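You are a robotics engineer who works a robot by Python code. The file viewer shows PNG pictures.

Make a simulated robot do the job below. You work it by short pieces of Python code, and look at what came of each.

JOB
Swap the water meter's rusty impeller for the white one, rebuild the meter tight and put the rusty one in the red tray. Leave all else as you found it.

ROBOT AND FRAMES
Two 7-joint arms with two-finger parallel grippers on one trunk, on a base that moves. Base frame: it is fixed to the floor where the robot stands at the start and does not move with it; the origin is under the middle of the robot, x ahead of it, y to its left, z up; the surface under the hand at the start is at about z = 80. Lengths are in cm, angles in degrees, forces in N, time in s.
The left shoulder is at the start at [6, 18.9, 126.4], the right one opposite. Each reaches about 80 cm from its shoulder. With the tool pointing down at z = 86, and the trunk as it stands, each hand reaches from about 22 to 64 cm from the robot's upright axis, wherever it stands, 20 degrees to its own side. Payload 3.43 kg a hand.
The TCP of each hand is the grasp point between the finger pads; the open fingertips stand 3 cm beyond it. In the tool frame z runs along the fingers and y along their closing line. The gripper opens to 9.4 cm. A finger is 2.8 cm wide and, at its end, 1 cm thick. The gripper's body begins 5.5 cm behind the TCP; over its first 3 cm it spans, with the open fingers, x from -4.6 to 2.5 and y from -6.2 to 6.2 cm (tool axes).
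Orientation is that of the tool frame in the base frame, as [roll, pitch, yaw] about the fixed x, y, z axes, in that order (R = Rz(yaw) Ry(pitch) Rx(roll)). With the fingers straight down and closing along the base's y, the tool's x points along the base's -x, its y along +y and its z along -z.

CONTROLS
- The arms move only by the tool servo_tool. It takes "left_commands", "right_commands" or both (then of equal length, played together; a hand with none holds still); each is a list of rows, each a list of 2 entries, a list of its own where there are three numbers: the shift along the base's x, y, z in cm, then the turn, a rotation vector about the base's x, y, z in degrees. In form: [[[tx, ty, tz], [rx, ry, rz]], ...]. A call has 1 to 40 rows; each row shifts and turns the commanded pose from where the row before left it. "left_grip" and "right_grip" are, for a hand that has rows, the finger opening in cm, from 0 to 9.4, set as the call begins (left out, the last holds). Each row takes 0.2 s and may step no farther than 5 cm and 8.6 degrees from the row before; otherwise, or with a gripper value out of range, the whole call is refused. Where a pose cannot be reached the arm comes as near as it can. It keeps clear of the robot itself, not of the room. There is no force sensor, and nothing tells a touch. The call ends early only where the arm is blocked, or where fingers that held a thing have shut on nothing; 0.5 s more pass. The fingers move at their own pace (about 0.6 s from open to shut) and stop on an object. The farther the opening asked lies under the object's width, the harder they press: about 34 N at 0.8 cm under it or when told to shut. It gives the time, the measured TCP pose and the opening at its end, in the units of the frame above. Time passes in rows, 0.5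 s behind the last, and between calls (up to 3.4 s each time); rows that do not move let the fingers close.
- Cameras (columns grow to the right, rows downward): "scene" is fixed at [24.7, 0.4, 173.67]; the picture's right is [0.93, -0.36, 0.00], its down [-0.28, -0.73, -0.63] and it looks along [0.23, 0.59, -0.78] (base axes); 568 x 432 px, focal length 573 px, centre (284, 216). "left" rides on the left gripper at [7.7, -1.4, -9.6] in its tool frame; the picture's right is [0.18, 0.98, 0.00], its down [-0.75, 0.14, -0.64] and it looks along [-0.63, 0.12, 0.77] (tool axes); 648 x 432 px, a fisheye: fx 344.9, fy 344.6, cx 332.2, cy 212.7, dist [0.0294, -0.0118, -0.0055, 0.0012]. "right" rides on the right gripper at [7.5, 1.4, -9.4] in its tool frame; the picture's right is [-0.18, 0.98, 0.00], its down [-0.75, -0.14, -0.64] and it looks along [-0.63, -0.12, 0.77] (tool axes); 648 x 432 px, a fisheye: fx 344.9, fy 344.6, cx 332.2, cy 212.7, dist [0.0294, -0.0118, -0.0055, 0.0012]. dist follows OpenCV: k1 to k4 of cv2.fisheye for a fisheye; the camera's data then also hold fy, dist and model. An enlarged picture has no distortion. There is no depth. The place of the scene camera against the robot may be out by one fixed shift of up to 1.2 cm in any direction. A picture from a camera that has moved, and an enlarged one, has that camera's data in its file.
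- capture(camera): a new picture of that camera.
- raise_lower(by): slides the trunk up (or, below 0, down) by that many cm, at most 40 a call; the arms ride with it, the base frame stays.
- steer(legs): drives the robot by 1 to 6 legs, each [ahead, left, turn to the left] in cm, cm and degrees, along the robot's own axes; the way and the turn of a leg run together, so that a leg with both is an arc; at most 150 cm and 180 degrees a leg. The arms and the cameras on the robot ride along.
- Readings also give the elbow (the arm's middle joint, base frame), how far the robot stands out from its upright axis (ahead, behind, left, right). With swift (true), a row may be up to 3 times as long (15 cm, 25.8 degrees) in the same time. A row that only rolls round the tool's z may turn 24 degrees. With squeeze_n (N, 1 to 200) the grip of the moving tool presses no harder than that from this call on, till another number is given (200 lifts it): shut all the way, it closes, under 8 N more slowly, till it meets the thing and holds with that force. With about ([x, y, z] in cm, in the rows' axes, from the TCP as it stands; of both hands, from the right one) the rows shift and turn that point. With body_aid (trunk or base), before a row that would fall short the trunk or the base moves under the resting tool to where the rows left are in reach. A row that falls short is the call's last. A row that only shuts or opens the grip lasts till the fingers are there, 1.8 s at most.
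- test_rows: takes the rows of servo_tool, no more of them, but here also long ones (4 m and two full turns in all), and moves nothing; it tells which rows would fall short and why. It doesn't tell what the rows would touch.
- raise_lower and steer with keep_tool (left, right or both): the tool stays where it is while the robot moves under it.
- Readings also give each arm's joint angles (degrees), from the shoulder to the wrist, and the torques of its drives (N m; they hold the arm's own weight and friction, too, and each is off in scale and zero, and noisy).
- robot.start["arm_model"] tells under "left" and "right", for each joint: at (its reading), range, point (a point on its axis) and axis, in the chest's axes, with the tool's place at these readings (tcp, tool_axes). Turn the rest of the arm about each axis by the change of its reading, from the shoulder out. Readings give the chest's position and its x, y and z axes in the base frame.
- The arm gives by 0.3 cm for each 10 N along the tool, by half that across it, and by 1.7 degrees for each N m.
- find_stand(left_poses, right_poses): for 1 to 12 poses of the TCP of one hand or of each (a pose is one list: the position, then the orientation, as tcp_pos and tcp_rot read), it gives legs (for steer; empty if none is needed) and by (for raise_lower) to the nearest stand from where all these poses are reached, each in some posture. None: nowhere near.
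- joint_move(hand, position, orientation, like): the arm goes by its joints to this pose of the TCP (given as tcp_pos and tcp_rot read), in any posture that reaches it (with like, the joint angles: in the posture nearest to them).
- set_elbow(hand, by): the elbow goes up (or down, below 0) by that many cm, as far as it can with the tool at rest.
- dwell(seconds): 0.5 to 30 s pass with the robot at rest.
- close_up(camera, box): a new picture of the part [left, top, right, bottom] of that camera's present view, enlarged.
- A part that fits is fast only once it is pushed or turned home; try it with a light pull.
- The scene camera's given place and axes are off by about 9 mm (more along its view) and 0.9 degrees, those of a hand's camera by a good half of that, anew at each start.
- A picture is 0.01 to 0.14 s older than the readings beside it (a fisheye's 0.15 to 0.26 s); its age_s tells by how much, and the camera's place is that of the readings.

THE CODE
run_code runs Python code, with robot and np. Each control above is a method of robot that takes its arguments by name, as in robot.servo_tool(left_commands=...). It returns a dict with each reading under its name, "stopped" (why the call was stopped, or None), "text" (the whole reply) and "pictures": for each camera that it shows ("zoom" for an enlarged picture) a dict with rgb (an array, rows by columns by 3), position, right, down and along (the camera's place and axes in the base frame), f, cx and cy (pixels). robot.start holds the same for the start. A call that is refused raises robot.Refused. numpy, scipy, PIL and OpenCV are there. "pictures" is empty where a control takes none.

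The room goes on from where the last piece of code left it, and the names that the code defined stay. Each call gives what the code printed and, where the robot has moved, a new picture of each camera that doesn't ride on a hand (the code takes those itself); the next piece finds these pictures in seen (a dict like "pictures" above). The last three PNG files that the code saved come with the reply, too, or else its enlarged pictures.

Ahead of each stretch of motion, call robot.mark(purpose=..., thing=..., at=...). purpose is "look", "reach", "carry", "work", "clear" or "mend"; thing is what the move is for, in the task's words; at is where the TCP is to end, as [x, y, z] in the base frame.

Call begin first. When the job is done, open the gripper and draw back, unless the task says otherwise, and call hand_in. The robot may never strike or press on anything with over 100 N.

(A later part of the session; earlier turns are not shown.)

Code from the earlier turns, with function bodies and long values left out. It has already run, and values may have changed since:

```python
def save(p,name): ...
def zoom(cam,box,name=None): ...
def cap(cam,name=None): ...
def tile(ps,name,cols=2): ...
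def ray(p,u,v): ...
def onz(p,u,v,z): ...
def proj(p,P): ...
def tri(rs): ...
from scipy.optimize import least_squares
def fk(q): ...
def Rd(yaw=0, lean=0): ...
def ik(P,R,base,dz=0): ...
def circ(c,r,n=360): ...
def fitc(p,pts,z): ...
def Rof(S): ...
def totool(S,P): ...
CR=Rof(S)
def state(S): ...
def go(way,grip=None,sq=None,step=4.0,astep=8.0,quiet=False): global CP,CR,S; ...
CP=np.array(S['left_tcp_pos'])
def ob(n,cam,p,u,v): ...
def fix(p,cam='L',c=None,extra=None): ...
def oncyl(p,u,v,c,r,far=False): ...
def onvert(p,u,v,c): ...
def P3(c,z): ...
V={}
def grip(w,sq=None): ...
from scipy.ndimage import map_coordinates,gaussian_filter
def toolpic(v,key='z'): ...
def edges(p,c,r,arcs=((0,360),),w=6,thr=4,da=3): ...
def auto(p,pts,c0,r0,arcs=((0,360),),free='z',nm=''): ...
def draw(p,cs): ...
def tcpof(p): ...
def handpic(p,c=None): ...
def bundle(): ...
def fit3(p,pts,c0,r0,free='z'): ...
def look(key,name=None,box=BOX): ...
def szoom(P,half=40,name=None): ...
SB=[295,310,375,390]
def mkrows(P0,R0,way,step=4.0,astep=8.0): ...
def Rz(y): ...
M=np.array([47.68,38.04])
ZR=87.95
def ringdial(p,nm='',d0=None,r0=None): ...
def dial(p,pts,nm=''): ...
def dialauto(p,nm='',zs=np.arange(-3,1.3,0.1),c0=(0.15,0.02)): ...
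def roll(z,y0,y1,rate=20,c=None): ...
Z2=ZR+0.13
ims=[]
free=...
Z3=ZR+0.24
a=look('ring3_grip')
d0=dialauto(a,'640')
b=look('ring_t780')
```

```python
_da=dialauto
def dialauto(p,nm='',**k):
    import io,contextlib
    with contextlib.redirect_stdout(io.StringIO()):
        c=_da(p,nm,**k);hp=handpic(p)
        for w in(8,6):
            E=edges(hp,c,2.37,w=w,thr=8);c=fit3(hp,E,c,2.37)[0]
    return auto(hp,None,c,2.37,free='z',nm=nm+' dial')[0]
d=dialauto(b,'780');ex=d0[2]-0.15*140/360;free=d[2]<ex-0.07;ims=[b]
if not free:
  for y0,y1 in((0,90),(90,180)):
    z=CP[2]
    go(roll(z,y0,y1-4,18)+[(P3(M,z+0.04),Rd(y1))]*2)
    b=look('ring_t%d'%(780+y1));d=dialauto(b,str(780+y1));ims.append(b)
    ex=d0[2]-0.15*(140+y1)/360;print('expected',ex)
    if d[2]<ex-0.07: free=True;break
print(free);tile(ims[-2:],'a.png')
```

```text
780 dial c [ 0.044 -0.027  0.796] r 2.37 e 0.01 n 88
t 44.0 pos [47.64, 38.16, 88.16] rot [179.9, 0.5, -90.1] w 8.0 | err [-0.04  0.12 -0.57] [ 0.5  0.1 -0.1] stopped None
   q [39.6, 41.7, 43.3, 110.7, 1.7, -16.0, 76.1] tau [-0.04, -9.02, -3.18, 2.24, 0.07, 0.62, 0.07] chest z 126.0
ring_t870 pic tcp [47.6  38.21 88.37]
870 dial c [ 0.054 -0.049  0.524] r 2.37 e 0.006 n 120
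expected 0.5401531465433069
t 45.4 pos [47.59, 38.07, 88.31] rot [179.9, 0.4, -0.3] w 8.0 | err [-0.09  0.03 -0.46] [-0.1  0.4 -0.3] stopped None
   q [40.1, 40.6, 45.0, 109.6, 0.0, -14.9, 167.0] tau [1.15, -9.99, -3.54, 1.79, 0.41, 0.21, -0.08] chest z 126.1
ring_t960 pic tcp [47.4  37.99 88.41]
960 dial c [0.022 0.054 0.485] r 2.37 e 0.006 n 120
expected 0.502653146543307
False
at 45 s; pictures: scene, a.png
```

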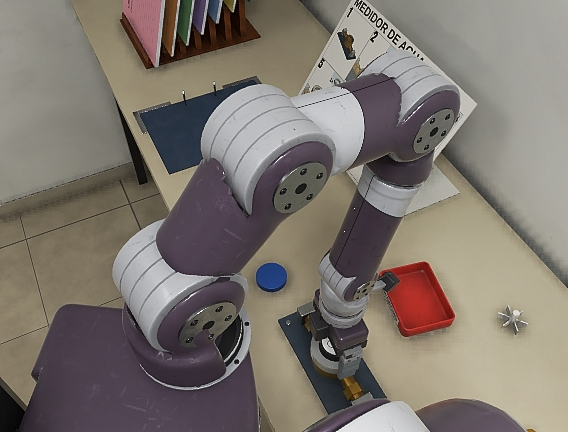

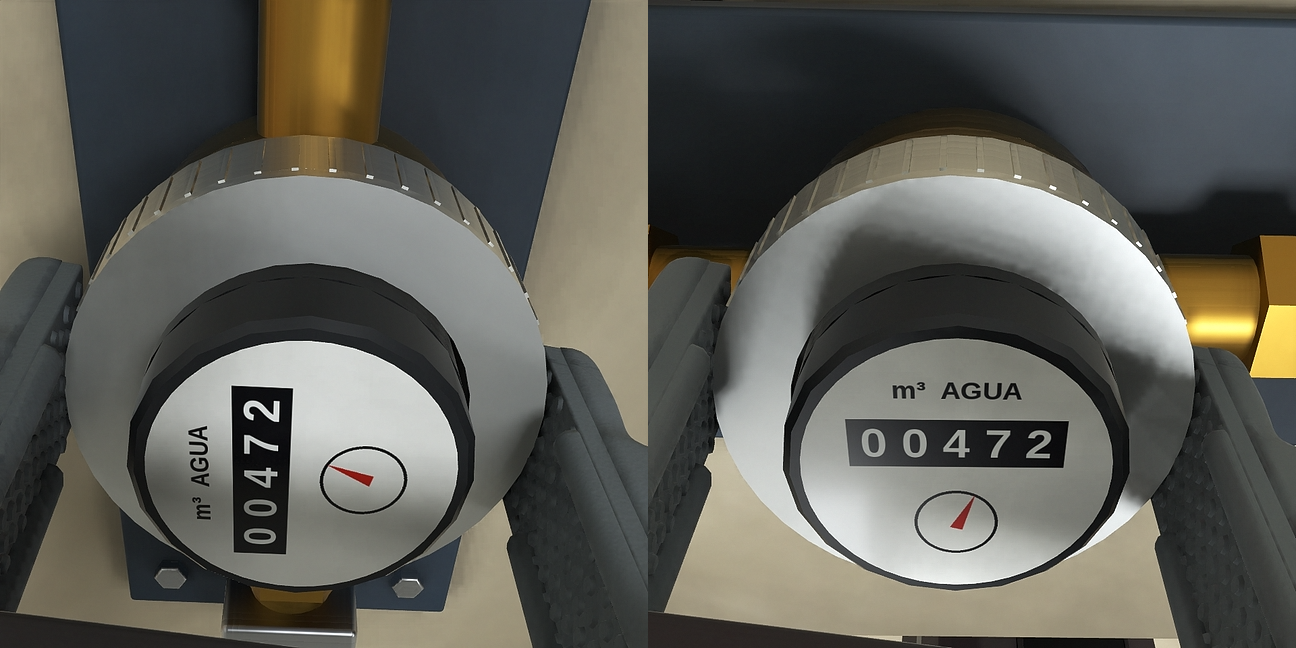

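```python
def dialauto(p,nm='',zs=np.arange(-3,1.3,0.1),c0=(0.1,0.02),span=.3):
    hp=handpic(p);g=gaussian_filter(np.asarray(p['rgb']).astype(float).mean(2),1.2);g=np.log(g+10);best=(-1e9,None)
    def sc(c):
        i=proj(hp,circ(c,2.33,48));o=proj(hp,circ(c,2.41,48));return (map_coordinates(g,i.T[::-1],order=1,mode='nearest')-map_coordinates(g,o.T[::-1],order=1,mode='nearest')).mean()
    for z in zs:
        for dx in np.arange(-span,span+.01,.075):
            for dy in np.arange(-span,span+.01,.075):
                c=[c0[0]+dx,c0[1]+dy,z];s=sc(c)
                if s>best[0]: best=(s,c)
    c=np.array(best[1]);pts=[]
    for an in np.radians(np.arange(0,360,4)):
        rr=np.linspace(2.2,2.55,71);U=proj(hp,c+np.outer(rr,[np.cos(an),np.sin(an),0]));v=np.exp(map_coordinates(g,U.T[::-1],order=1,mode='nearest'));pts.append(U[gaussian_filter(np.gradient(v),2).argmin()])
    c,_,e,n=fit3(hp,pts,c,2.37);print(nm,'dial',c.round(3),round(e,3));return c
dialauto(V['ring_t780']['z'],'780')
Z4=ZR+0.4
go([(P3(M,Z4),Rd(180))],grip=9.4,quiet=True)
go(roll(Z4,180,-140,23),quiet=True)
grip(0,sq=40)
a=look('ring4_grip');auto(handpic(a),[(66,375),(546,375),(130,520),(480,520),(305,178)],[0,0,-1.4],4.05,((40,320),),'z','ring');d0=dialauto(a,'960')
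go([(P3(M,Z4+0.3),Rd(-132))]+roll(Z4+0.3,-132,-4,18.5)+[(P3(M,Z4+0.45),Rd(0))]*2)
b=look('ring_t1100');tile([a,b],'a.png');d=dialauto(b,'1100');print('expected',d0[2]-0.15*140/360)
```

```text
780 dial [ 0.16  -0.017  0.561] 0.006
t 50.4 pos [47.67, 37.97, 88.38] rot [179.7, 0.2, 39.9] w 8.02 | err [-0.01 -0.07  0.03] [-0.36 -0.04 -0.1 ] stopped None
   q [40.3, 41.1, 44.2, 110.0, -1.2, -15.4, -152.1] tau [1.08, -7.07, -2.67, 0.74, 0.12, 0.44, 0.17] chest z 125.98
ring4_grip pic tcp [47.64 38.02 88.43]
ring c [ 0.198  0.019 -1.391] r 4.05 e 0.006 n 84
960 dial [0.096 0.097 0.409] 0.006
t 52.7 pos [47.75, 38.01, 88.66] rot [-180.0, 0.0, 179.9] w 8.02 | err [ 0.07 -0.03 -0.14] [-0.   0.  -0.1] stopped None
   q [40.0, 40.1, 44.4, 110.5, 0.0, -15.2, -12.8] tau [0.75, -7.47, -2.47, 0.81, 0.05, 0.31, 0.05] chest z 125.98
ring_t1100 pic tcp [47.72 38.06 88.8 ]
1100 dial [0.19  0.031 0.106] 0.002
expected 0.35051138791964237
at 53 s; pictures: scene, a.png
```

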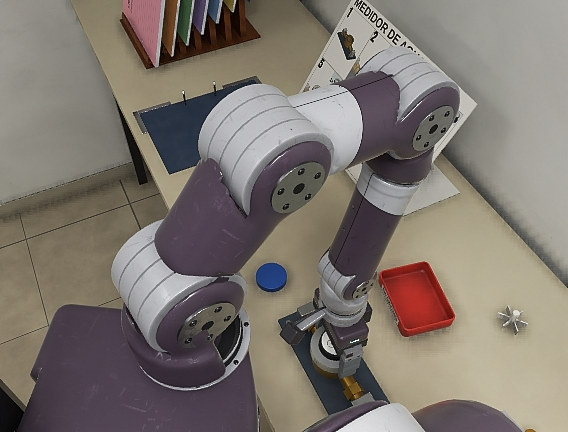

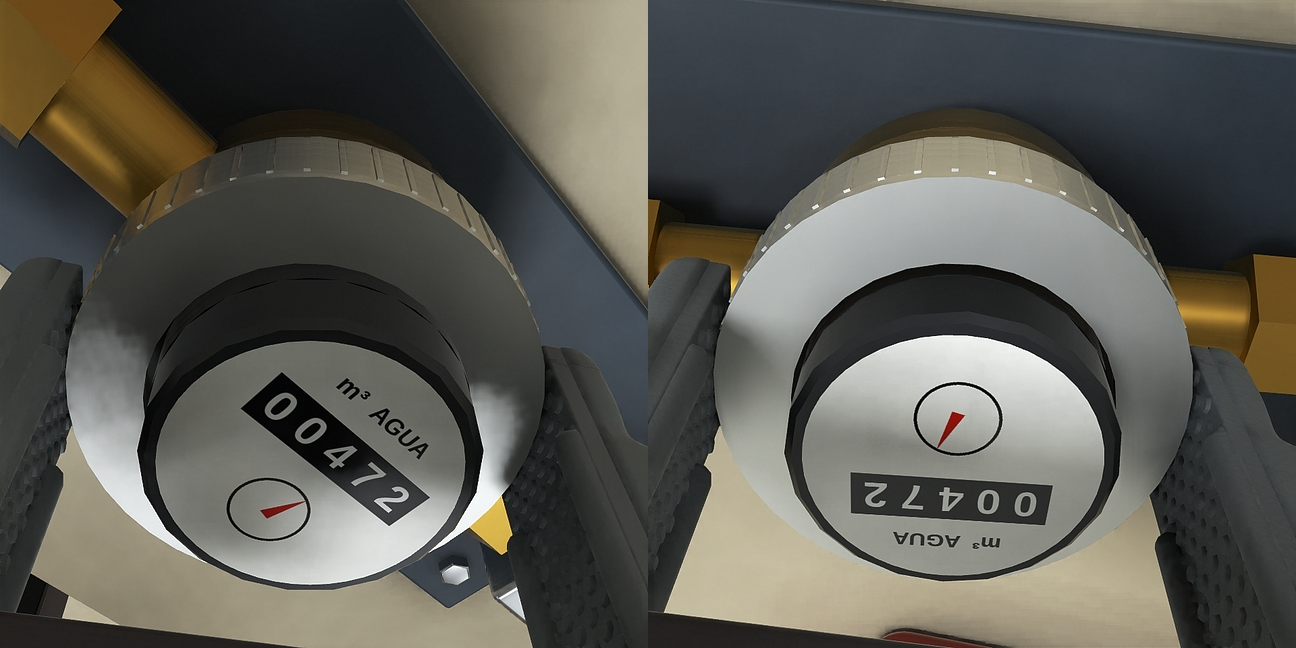

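```python
SR=np.array([55.5,57.])
robot.mark(purpose='carry',thing='meter ring',at=[55.5,57,83.25])
go([(P3(M,90),Rd(0),0.4),(P3(M,93),Rd(0),0.8),(P3(M,93.3),Rd(0))])
a=look('ring_up');tile([a,zoom('scene',SB)],'a.png')
c,_=auto(handpic(a),[(66,375),(546,375),(130,520),(480,520),(305,178)],[0,0,-1.4],4.05,((40,320),),'z','ring');print(oncyl(handpic(a),305,137,c,4.05))
```

```text
t 54.7 pos [47.7, 37.99, 93.2] rot [-180.0, 0.1, 179.7] w 8.02 | err [ 0.02 -0.05 -0.1 ] [-0.  -0.1 -0.3] stopped None
   q [40.0, 31.1, 42.0, 117.7, 0.1, -10.9, -13.0] tau [0.89, -7.37, -3.2, -0.05, 0.28, 0.24, 0.03] chest z 125.98
ring_up pic tcp [47.63 38.15 93.29]
ring c [ 0.206  0.021 -1.403] r 4.05 e 0.007 n 91
[-3.77401087 -0.72782698 -3.21825917]
at 55 s; pictures: scene, a.png
```

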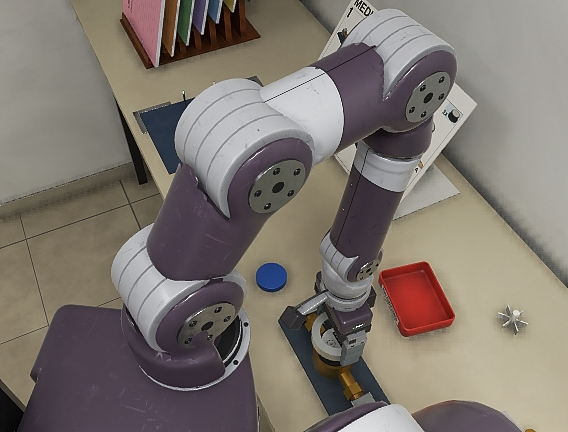

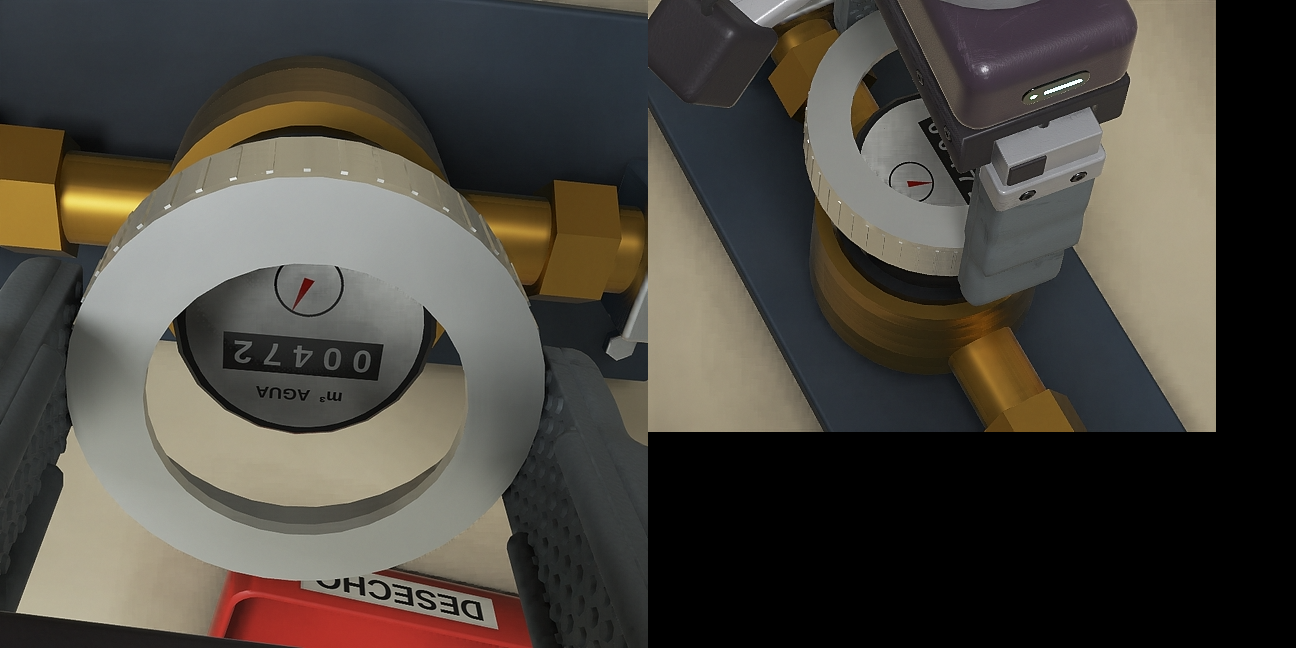

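```python
def hold(n=1): return [(CP.copy(),CR.copy())]*n
go([(P3((52.5,50),92.8),Rd(0)),(P3((55,56),88.5),Rd(0)),(P3(SR,84.6),Rd(0),2.5),(P3(SR,83.5),Rd(0),1.2),(P3(SR,83.18),Rd(0),0.2)])
a=look('ring_down');zs_reg2=zoom('scene',SB)
robot.mark(purpose='clear',thing='meter ring',at=[55.5,57,88])
grip(9.4);a=look('ring_rel')
auto(handpic(a),[(66,375),(546,375),(130,520),(480,520),(305,178)],[0,0,-1.4],4.05,((40,320),),'z','ring')
robot.mark(purpose='reach',thing='meter register',at=[47.75,38.04,90.2])
go([(P3(SR,86.2),Rd(0),3.1),(P3((54.5,54),91),Rd(0)),(P3((51,46),94),Rd(0)),(P3((48,38.8),93.4),Rd(0),3),(P3(M,93.2),Rd(0),0.5),(P3(M,93.2),Rd(0))])
b=look('reg_above');tile([a,b,zs_reg2],'a.png');dialauto(b,'reg',zs=np.arange(-5.2,-3.6,.1))
```

```text
t 57.2 pos [55.5, 56.99, 83.4] rot [179.7, 0.2, 179.7] w 8.02 | err [ 0.   -0.01  0.22] [ 0.3 -0.2 -0.3] stopped None
   q [65.9, 63.9, 24.6, 81.6, -0.6, 9.5, -38.2] tau [1.69, -8.92, -4.14, -3.03, 0.19, 0.13, -0.03] chest z 125.96
ring_down pic tcp [55.22 56.96 83.47]
t 57.8 pos [55.38, 57.06, 83.07] rot [179.8, 0.1, 179.7] w 9.4 | err [-0.12  0.06 -0.11] [ 0.2 -0.1 -0.3] stopped None
   q [65.9, 64.3, 24.6, 81.4, -0.7, 9.4, -38.1] tau [0.92, -10.69, -4.06, -2.08, 0.29, 0.13, -0.01] chest z 126.19
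ring_rel pic tcp [55.46 57.07 83.2 ]
ring c [ 0.238  0.045 -1.201] r 4.05 e 0.008 n 87
t 60.3 pos [47.6, 38.02, 93.19] rot [179.7, 0.1, 179.8] w 9.4 | err [-0.08 -0.02 -0.01] [ 0.3 -0.1 -0.2] stopped None
   q [39.7, 35.4, 36.6, 120.7, 1.3, -13.1, -13.8] tau [0.97, -7.03, -2.78, 0.43, 0.15, 0.12, 0.03] chest z 126.18
reg_above pic tcp [47.64 38.12 93.1 ]
reg dial [-0.038 -0.272 -4.412] 0.005
at 60 s; pictures: scene, a.png
```

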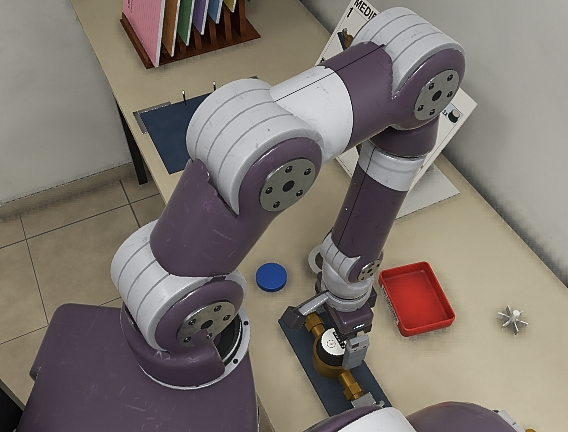

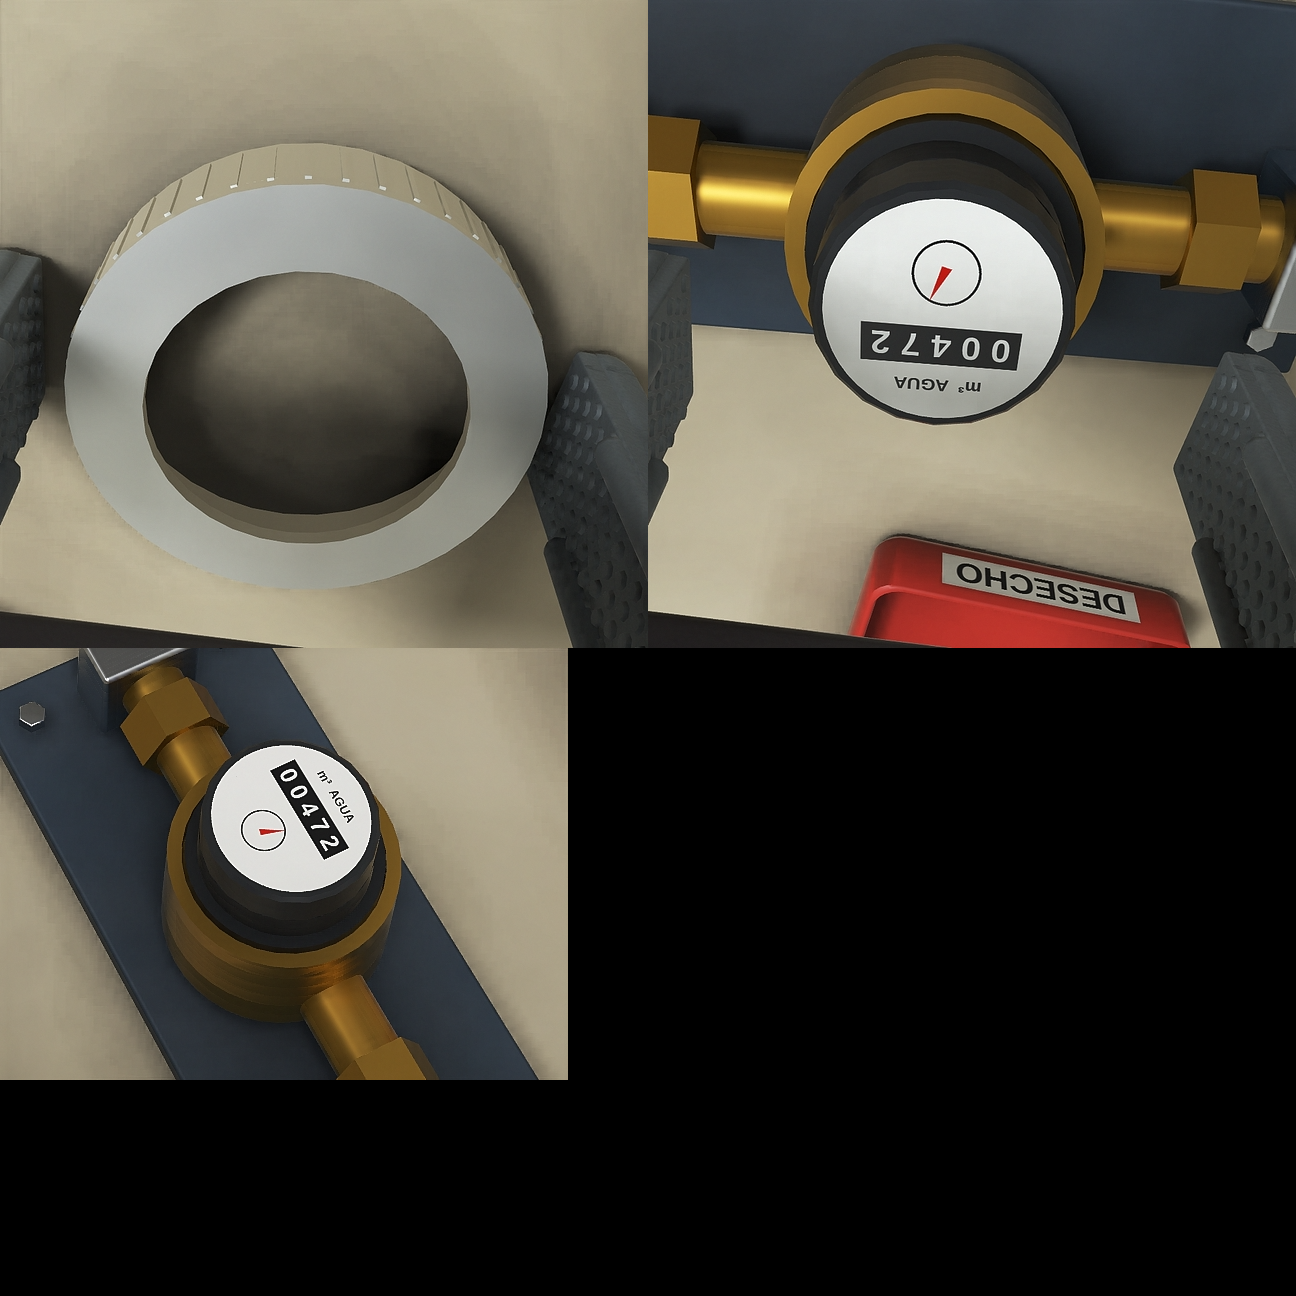

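```python
ws=fix(zs_reg2,'S');KS=4.05/4.067
co,ro=auto(ws,[(167,215),(401,215),(284,320),(200,290),(368,290)],P3(M,85.9),3.6,((-200,-30),),free='r',nm='rim outer scene')
ci,ri=auto(ws,[(181,215),(386,215),(284,305)],P3(M,85.9),3.15,((-200,-30),),free='r',nm='rim inner scene')
print(ro*KS,ri*KS)
auto(ws,[(211,170),(372,170),(291,97),(291,244)],P3(M,88.75),2.3,free='r',nm='dial scene')
hp=handpic(b)
ho,_=auto(hp,[(784-648,235),(1106-648,240),(945-648,87)],[0,0,-7.3],3.6,((75,285),),nm='rim outer hand')
hi_,rin=auto(hp,[(804-648,235),(1086-648,240),(945-648,113)],ho,3.15,((85,275),),free='r',nm='rim inner hand')
hd,_=auto(hp,[(822-648,305),(1063-648,305),(945-648,198),(940-648,418)],[0,0,-4.5],2.4,nm='dial hand')
print('base circle',auto(hp,[(945-648,43),(850-648,88),(1040-648,92)],[0,0,-12],3.6,((130,220),),nm='base'),oncyl(hp,945-648,43,ho,3.6))
tile([draw(hp,[(ho,3.6),(hi_,rin),(hd,2.4)]),draw(ws,[(co,ro),(ci,ri)])],'a.png')
```

```text
rim outer scene c [47.874 38.015 85.9  ] r 3.61 e 0.006 n 53
rim inner scene c [47.872 38.017 85.9  ] r 3.154 e 0.005 n 57
3.5952462305255146 3.1410964962248555
dial scene c [47.843 37.92  88.75 ] r 2.413 e 0.003 n 120
rim outer hand c [ 0.046 -0.256 -7.305] r 3.6 e 0.005 n 66
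rim inner hand c [ 0.047 -0.254 -7.305] r 3.15 e 0.005 n 64
dial hand c [ 0.053 -0.259 -4.589] r 2.4 e 0.005 n 120
base c [  0.061  -0.29  -11.513] r 3.6 e 0.003 n 24
base circle (array([  0.06128682,  -0.28977512, -11.51272983]), 3.6) [ -3.48623189  -0.95280058 -11.50062002]
at 60 s; pictures: a.png
```

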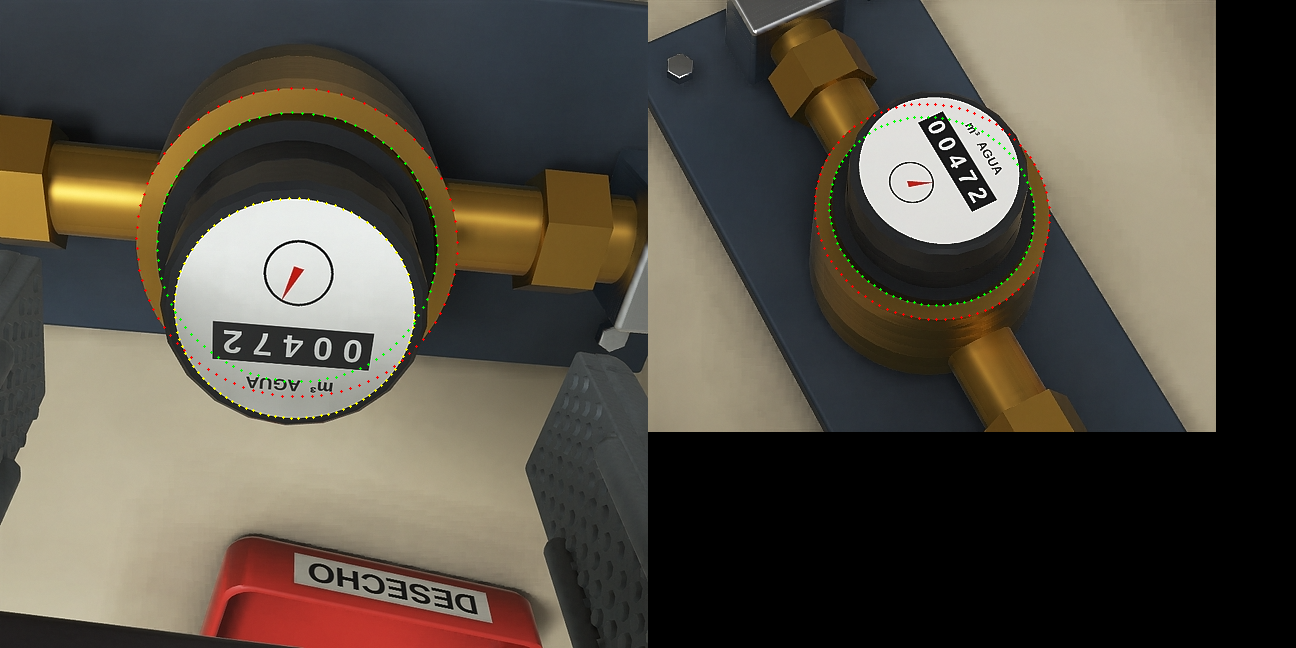

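```python
E0=np.array([0.15,0.02])
def rimfit(p,z0,c0=(0.15,0.02),arcs=((80,280),),nm='rim',hp=None,span=.45):
    hp=handpic(p) if hp is None else hp
    im=gaussian_filter(np.asarray(p['rgb']).astype(float),(1.2,1.2,0));g=im[...,0]-im[...,2];best=(-1e9,None)
    an=np.radians(np.concatenate([np.arange(a0,a1,6) for a0,a1 in arcs]));e=np.c_[np.cos(an),np.sin(an),0*an]
    def val(c,r): return map_coordinates(g,proj(hp,c+r*e).T[::-1],order=1,mode='nearest')
    for z in np.arange(z0-.6,z0+.61,.1):
        for dx in np.arange(-span,span+.01,.075):
            for dy in np.arange(-span,span+.01,.075):
                c=np.array([c0[0]+dx,c0[1]+dy,z]);s=(val(c,3.21)+val(c,3.54)-val(c,3.09)-val(c,3.66)).mean()
                if s>best[0]: best=(s,c)
    c=best[1]
    for w in(5,3):
        Es=[(edges(hp,c,r,arcs,w,thr=3),r) for r in(3.6,3.15)];Ds=[(np.array([ray(hp,u,v)[1] for u,v in E]),r) for E,r in Es if len(E)];o=hp['position']
        s=least_squares(lambda x:np.concatenate([np.linalg.norm((o+D*((x[2]-o[2])/D[:,2:3]))[:,:2]-x[:2],axis=1)-r for D,r in Ds]),c,loss='cauchy',f_scale=.015);c=s.x
    print(nm,c.round(3),'e',np.median(np.abs(s.fun)).round(3),len(s.fun));return c
def dial24(p,nm='',**k):
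    import io,contextlib
    with contextlib.redirect_stdout(io.StringIO()): c=dialauto(p,nm,**k)
    o=handpic(p)['position'];c=o+(c-o)*2.4/2.37;print(nm,'dial',c.round(3));return c
G=M+[-0.07,-0.18]
go([(P3(G,90.4),Rd(0),1.4),(P3(G,90.05),Rd(0)),(P3(G,90.05),Rd(0))],grip=6.8)
a=look('reg_pre','a.png');rimfit(a,-4.2,arcs=((95,265),));dial24(a,zs=np.arange(-2,-.6,.1))
```

```text
t 61.8 pos [47.59, 37.93, 90.02] rot [179.7, 0.1, 179.7] w 6.79 | err [-0.02  0.07 -0.03] [ 0.3 -0.1 -0.3] stopped None
   q [39.4, 41.4, 38.8, 115.9, 0.9, -16.2, -13.2] tau [1.1, -7.22, -2.32, 0.65, 0.27, 0.19, 0.1] chest z 126.18
reg_pre pic tcp [47.58 37.95 90.05]
rim [ 0.323  0.185 -4.089] e 0.004 113
 dial [ 0.327  0.17  -1.371]
at 62 s; pictures: scene, a.png
```

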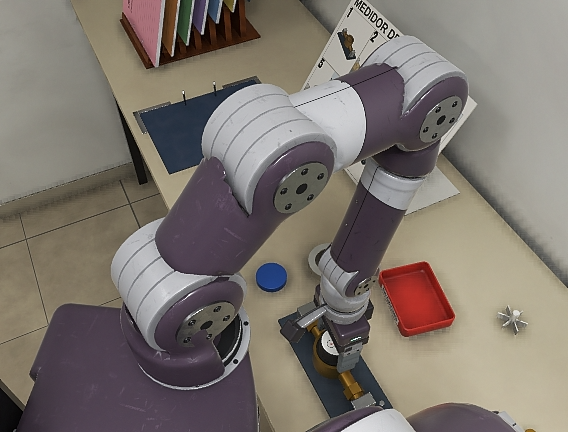

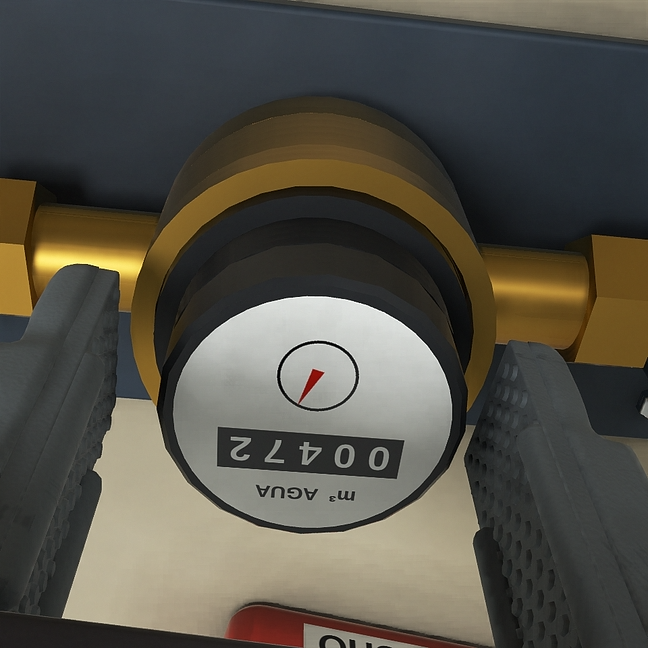

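```python
M=np.array([47.75,38.03])
go([(P3(M,90.05),Rd(0))]*4,grip=0,sq=30)
a=look('reg_grip');rimfit(a,-4.2,arcs=((105,255),));dial24(a,zs=np.arange(-2,-.6,.1))
SG=np.array([60.,29.5])
robot.mark(purpose='carry',thing='meter register',at=[60,29.5,85.5])
go([(P3(M,92.5),Rd(0),0.5),(P3(M,95.3),Rd(0),1.0),(P3(M,95.5),Rd(0))])
b=look('reg_up');tile([a,b,zoom('scene',[285,290,385,390])],'a.png');dial24(b,zs=np.arange(-2,-.6,.1))
```

```text
t 62.6 pos [47.62, 38.13, 90.03] rot [-180.0, 0.4, 179.8] w 5.29 | err [-0.13  0.1  -0.02] [-0.  -0.4 -0.2] stopped None
   q [40.0, 41.3, 38.7, 115.8, 0.0, -16.2, -12.8] tau [0.47, -6.92, -2.96, 0.17, 0.31, 0.17, 0.08] chest z 126.18
reg_grip pic tcp [47.67 38.01 90.25]
rim [ 0.158  0.031 -4.102] e 0.004 100
 dial [ 0.186  0.02  -1.375]
t 64.9 pos [47.81, 38.1, 95.43] rot [-180.0, 0.4, 179.8] w 5.29 | err [ 0.06  0.07 -0.07] [-0.  -0.4 -0.2] stopped None
   q [40.0, 30.8, 35.5, 123.8, -0.1, -10.4, -12.8] tau [0.82, -6.6, -3.01, 0.26, 0.27, 0.04, 0.05] chest z 126.18
reg_up pic tcp [47.72 38.06 95.5 ]
 dial [ 0.185  0.023 -1.376]
at 65 s; pictures: scene, a.png
```

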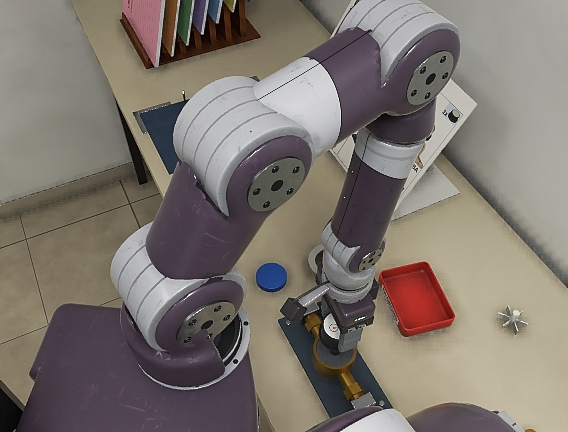

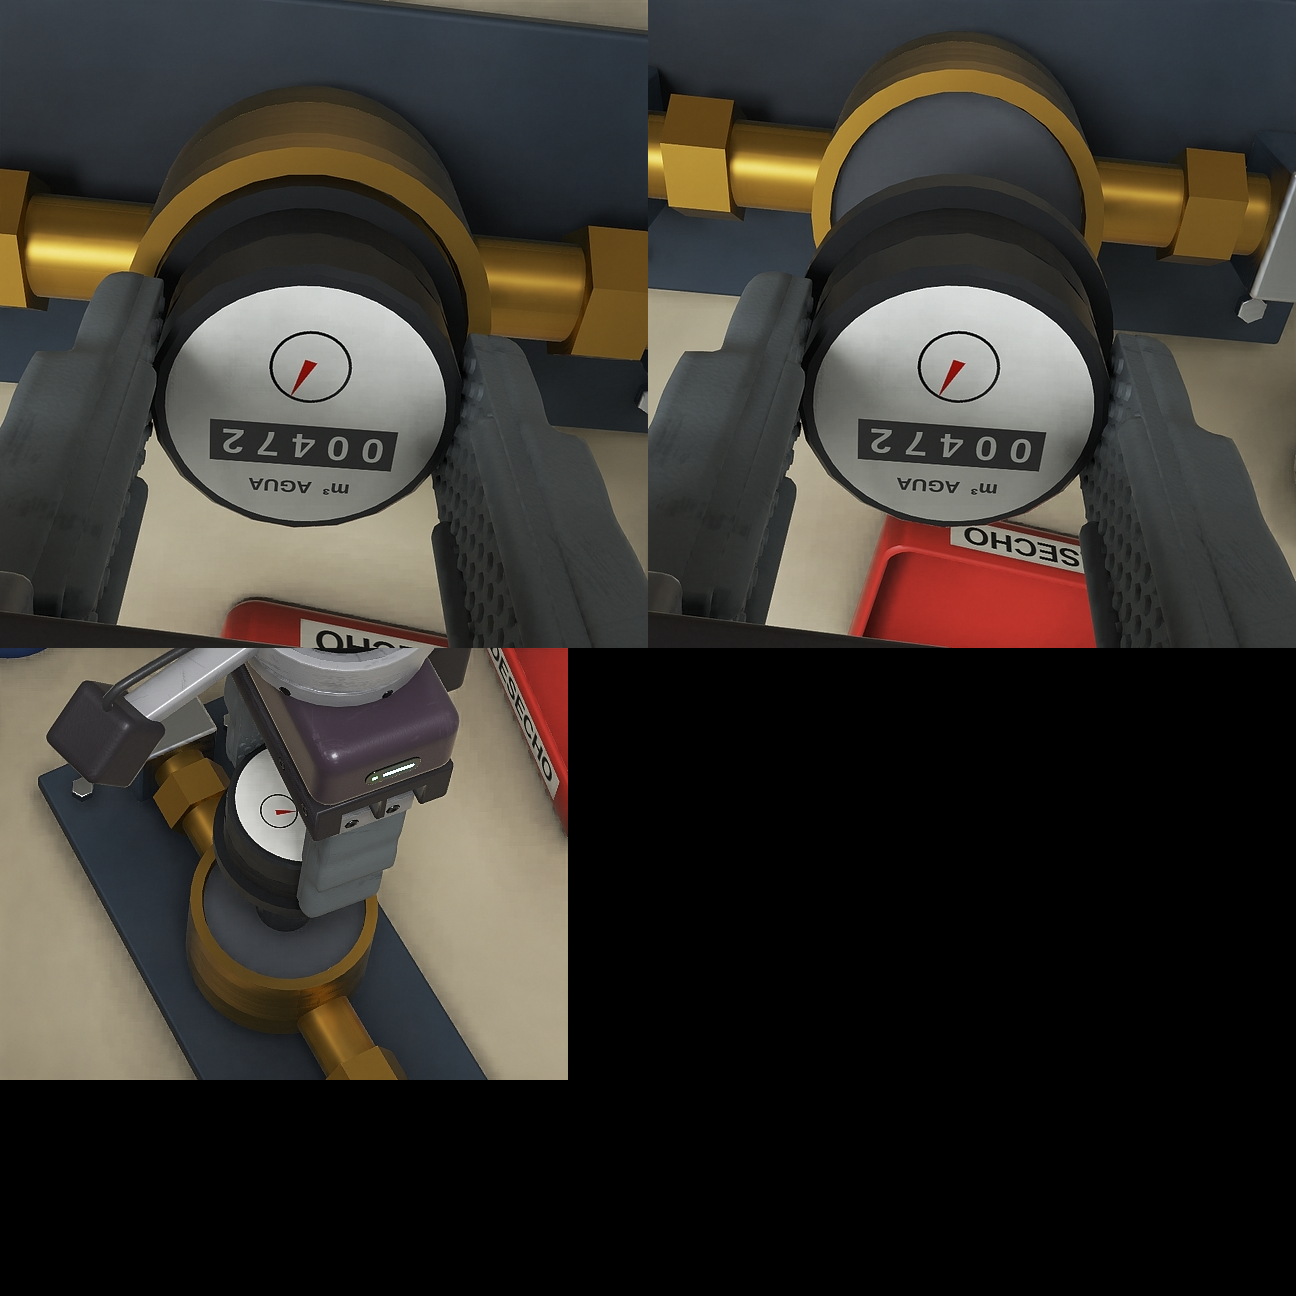

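```python
zz=zoom('left',[270,70,400,150],'a.png');hp=handpic(b)
rc=rimfit(b,-9.5,arcs=((100,260),))
for r_ in(3.0,3.05,3.1): print(r_,oncyl(hp,965-648,174,[0.186,0.02],r_),oncyl(hp,965-648,187,[0.186,0.02],r_))
print(auto(hp,[(806-648,272),(870-648,203),(965-648,174),(1060-648,212),(1108-648,290)],[0.18,0,-4.9],3.05,((115,245),),nm='flange bottom'))
wsx=fix(zoom('scene',[285,290,385,390]),'S');print('knob base',oncyl(wsx,283,931-648,co,1.0))
```

```text
rim [ 0.113  0.039 -9.479] e 0.005 106
3.0 [-2.79188438 -0.34359951 -4.64912822] [-2.79178163 -0.34444007 -3.97803959]
3.05 [-2.84106836 -0.35330573 -4.49584191] [-2.84096567 -0.35413746 -3.83165153]
3.1 [-2.89024812 -0.36301112 -4.34256872] [-2.89014555 -0.36383402 -3.68527585]
flange bottom c [ 1.07e-01 -1.00e-03 -4.26e+00] r 3.05 e 0.003 n 40
(array([ 1.07227177e-01, -1.16071939e-03, -4.25960848e+00]), 3.05)
knob base [47.46722326 37.10173245 85.4194265 ]
at 65 s; pictures: a.png
```

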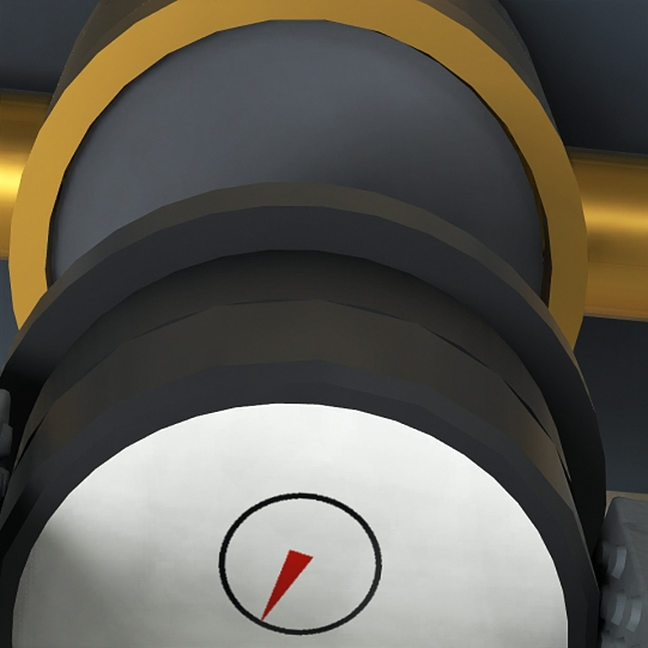

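```python
go([(P3((55,33),94.5),Rd(0)),(P3((59.3,30),90),Rd(0),3.5),(P3(SG,86),Rd(0),2.2),(P3(SG,84.9),Rd(0),1.2),(P3(SG,84.5),Rd(0),0.2),(P3(SG,84.5),Rd(0))])
a=look('reg_down');dial24(a,zs=np.arange(-2,-.6,.1));zs_pl=zoom('scene',SB)
robot.mark(purpose='clear',thing='meter register',at=[60,29.5,88])
grip(7.2);a=look('reg_rel');dial24(a,zs=np.arange(-2,-.6,.1))
robot.mark(purpose='reach',thing='sealing plate',at=[47.75,38.03,89])
go([(P3(SG,87.6),Rd(0),3.2),(P3((58,31),91.5),Rd(0)),(P3((52,35),93.5),Rd(0)),(P3((48.6,37.4),93),Rd(0),2.2),(P3(M,92.4),Rd(0),0.7),(P3(M,92.0),Rd(0),0.2),(P3(M,92.0),Rd(0))])
b=look('pl_above');tile([a,b,zs_pl],'a.png');rimfit(b,-6.1,arcs=((0,360),))
```

```text
t 67.2 pos [59.96, 29.52, 84.62] rot [179.8, 0.1, 179.8] w 5.29 | err [-0.04  0.02  0.12] [ 0.2 -0.1 -0.2] stopped None
   q [21.4, 56.5, 31.1, 88.3, -3.0, 3.9, 8.8] tau [0.97, -9.45, -3.53, -1.91, 0.19, 0.05, 0.11] chest z 125.88
reg_down pic tcp [59.89 29.47 84.67]
 dial [ 0.187  0.023 -1.379]
t 67.8 pos [59.96, 29.5, 84.6] rot [179.8, 0.0, 179.8] w 7.17 | err [-0.04  0.    0.1 ] [ 0.2 -0.  -0.2] stopped None
   q [21.4, 56.6, 31.0, 88.3, -2.7, 4.0, 8.5] tau [0.96, -9.38, -3.77, -1.83, 0.25, 0.1, 0.03] chest z 125.88
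reg_rel pic tcp [59.88 29.45 84.66]
 dial [ 0.197  0.034 -1.379]
t 70.3 pos [47.79, 37.99, 91.88] rot [179.9, 0.0, 179.9] w 7.17 | err [ 0.04 -0.04 -0.12] [ 0.1 -0.  -0.1] stopped None
   q [39.7, 26.0, 52.8, 109.2, 1.2, -8.1, -13.7] tau [1.21, -6.06, -3.45, -0.63, 0.34, 0.17, 0.04] chest z 125.75
pl_above pic tcp [47.79 38.06 91.99]
rim [ 0.1    0.038 -6.183] e 0.005 237
at 70 s; pictures: scene, a.png
```

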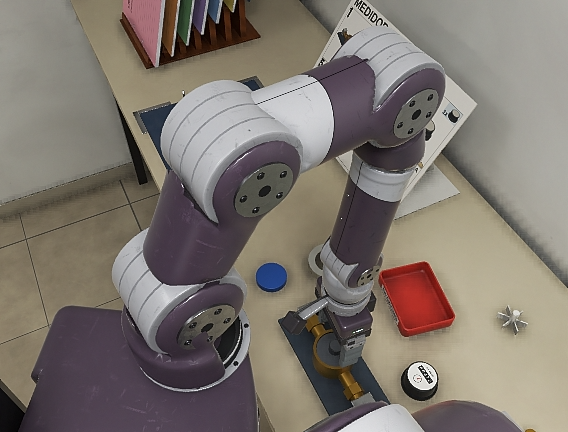

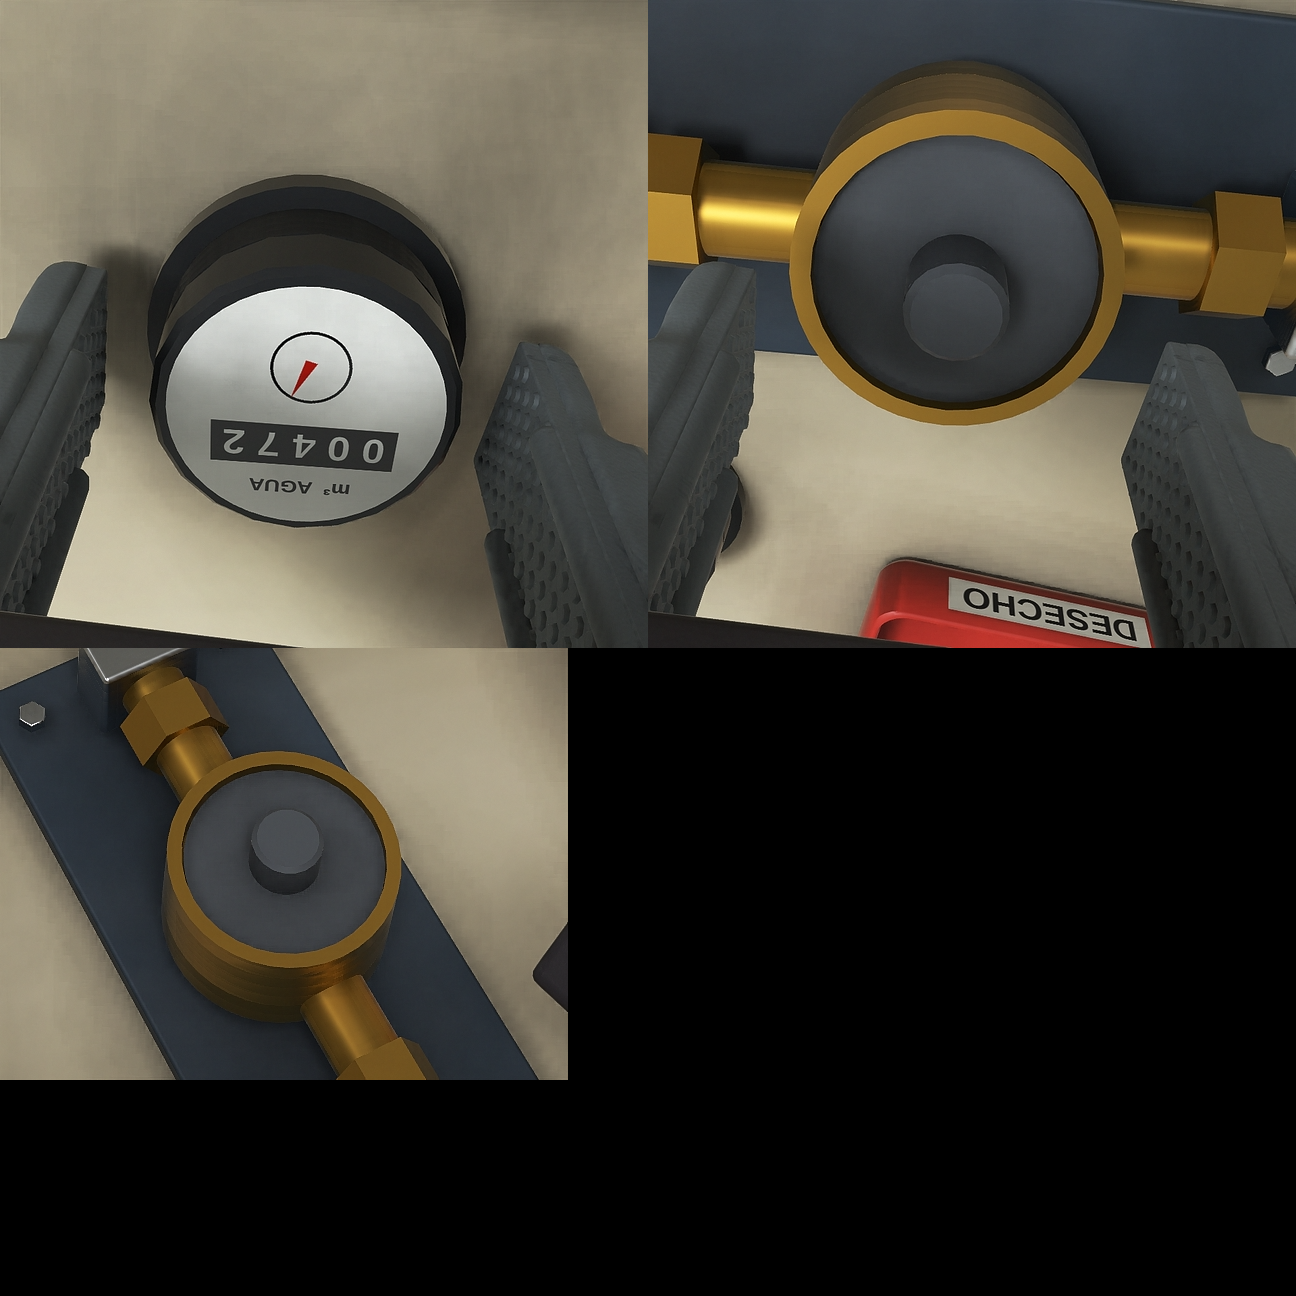

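```python
hp=handpic(b);rc=np.array([0.1,0.038,-6.183])
kt=onvert(hp,955-648,312,rc);print('knob top',kt)
ck,rk=auto(hp,[(902-648,312),(1009-648,312),(955-648,361)],kt-[0,0,.1],1.1,((-80,80),),free='r',nm='knob chamfer')
print('knob base',oncyl(hp,958-648,235,rc,rk),'plate far edge',oncyl(hp,955-648,398,rc,3.1,far=True))
ws=fix(zs_pl,'S');print(onvert(ws,287,840-648,co),oncyl(ws,284,894-648,co,1.1))
ZP=89.0
go([(P3(M,89.4),Rd(0),0.9),(P3(M,ZP),Rd(0),0.2)],grip=3.6)
a=look('pl_pre');rimfit(a,-3.15,arcs=((125,235),(-25,25)))
grip(0,sq=25)
b=look('pl_grip');rimfit(b,-3.15,arcs=((125,235),(-15,15)));tile([a,b],'a.png')
```

```text
knob top [ 0.10519313  0.00719732 -5.06042932]
knob chamfer c [ 0.261 -0.007 -5.16 ] r 1.029 e 0.01 n 49
knob base [-0.91494023 -0.12938329 -6.5482104 ] plate far edge [ 3.15589033  0.5590895  -6.62417945]
[47.8914606  38.00433252 87.03899438] [47.4496091  37.00041503 85.61504966]
t 71.6 pos [47.7, 38.0, 88.99] rot [179.7, 0.0, 179.8] w 3.59 | err [-0.05 -0.03 -0.01] [ 0.3 -0.  -0.2] stopped None
   q [39.8, 32.0, 54.8, 104.1, 1.7, -11.2, -14.3] tau [1.72, -6.73, -2.75, -0.26, 0.14, 0.05, 0.11] chest z 125.75
pl_pre pic tcp [47.59 38.   88.97]
rim [ 0.137  0.034 -3.178] e 0.004 108
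t 72.8 pos [47.6, 38.02, 88.9] rot [179.9, 0.2, 179.8] w 2.12 | err [-0.15 -0.01 -0.1 ] [ 0.1 -0.2 -0.2] stopped None
   q [39.9, 31.8, 55.0, 104.2, 0.1, -11.4, -12.8] tau [1.09, -6.41, -3.16, -0.43, 0.26, 0.2, 0.03] chest z 125.75
pl_grip pic tcp [47.56 37.98 89.02]
rim [ 0.216  0.1   -3.065] e 0.004 90
at 73 s; pictures: scene, a.png
```

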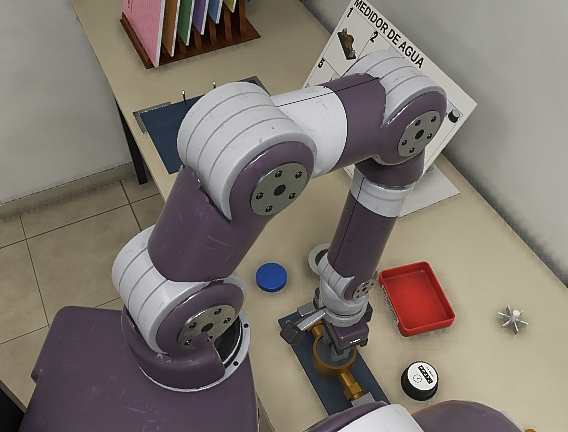

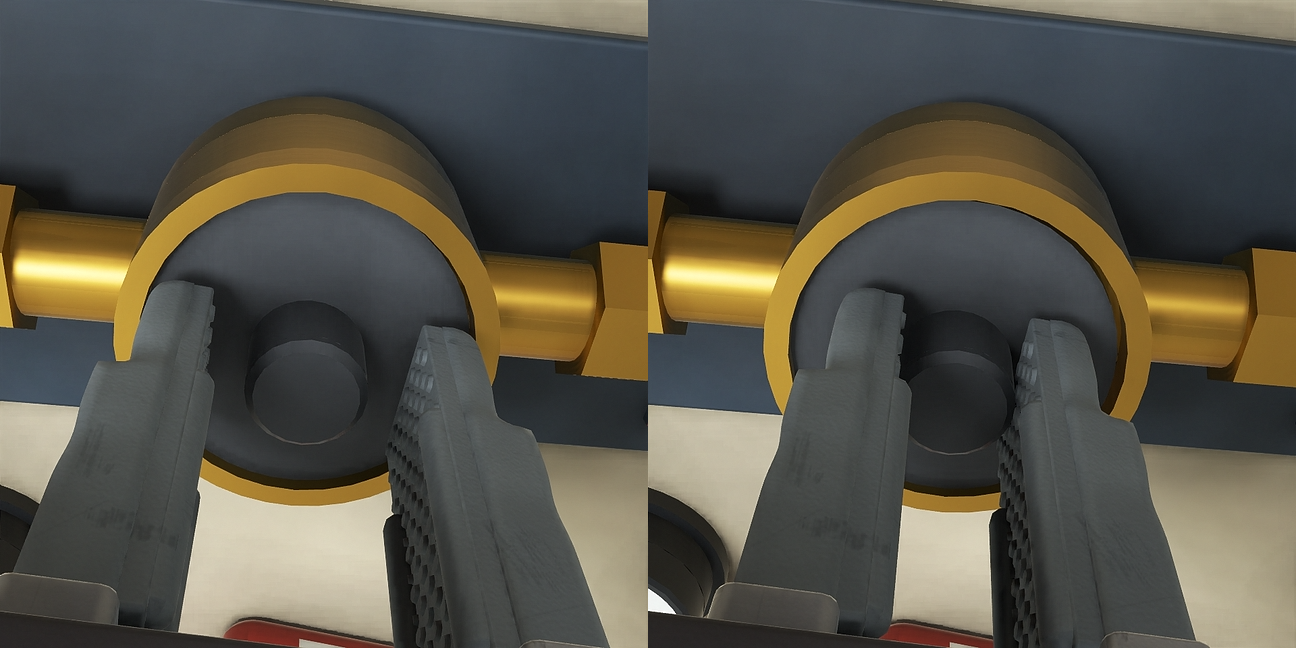

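```python
SP=np.array([69.,29.])
robot.mark(purpose='carry',thing='sealing plate',at=[69,29,83.8])
go([(P3(M,91),Rd(0),0.4),(P3(M,94.3),Rd(0),1.1),(P3(M,94.5),Rd(0))])
b=look('pl_up');zs=zoom('scene',[285,290,385,390]);tile([b,zs],'a.png');rimfit(b,-8.5,arcs=((110,250),))
```

```text
t 74.9 pos [47.7, 38.02, 94.44] rot [179.9, 0.2, 179.8] w 2.12 | err [-0.05 -0.01 -0.06] [ 0.1 -0.2 -0.2] stopped None
   q [39.9, 20.7, 51.2, 113.4, 0.2, -5.7, -12.9] tau [1.52, -5.68, -3.31, -1.16, 0.09, 0.16, 0.07] chest z 125.75
pl_up pic tcp [47.62 37.95 94.64]
rim [ 1.750e-01  7.000e-03 -8.365e+00] e 0.005 92
at 75 s; pictures: scene, a.png
```

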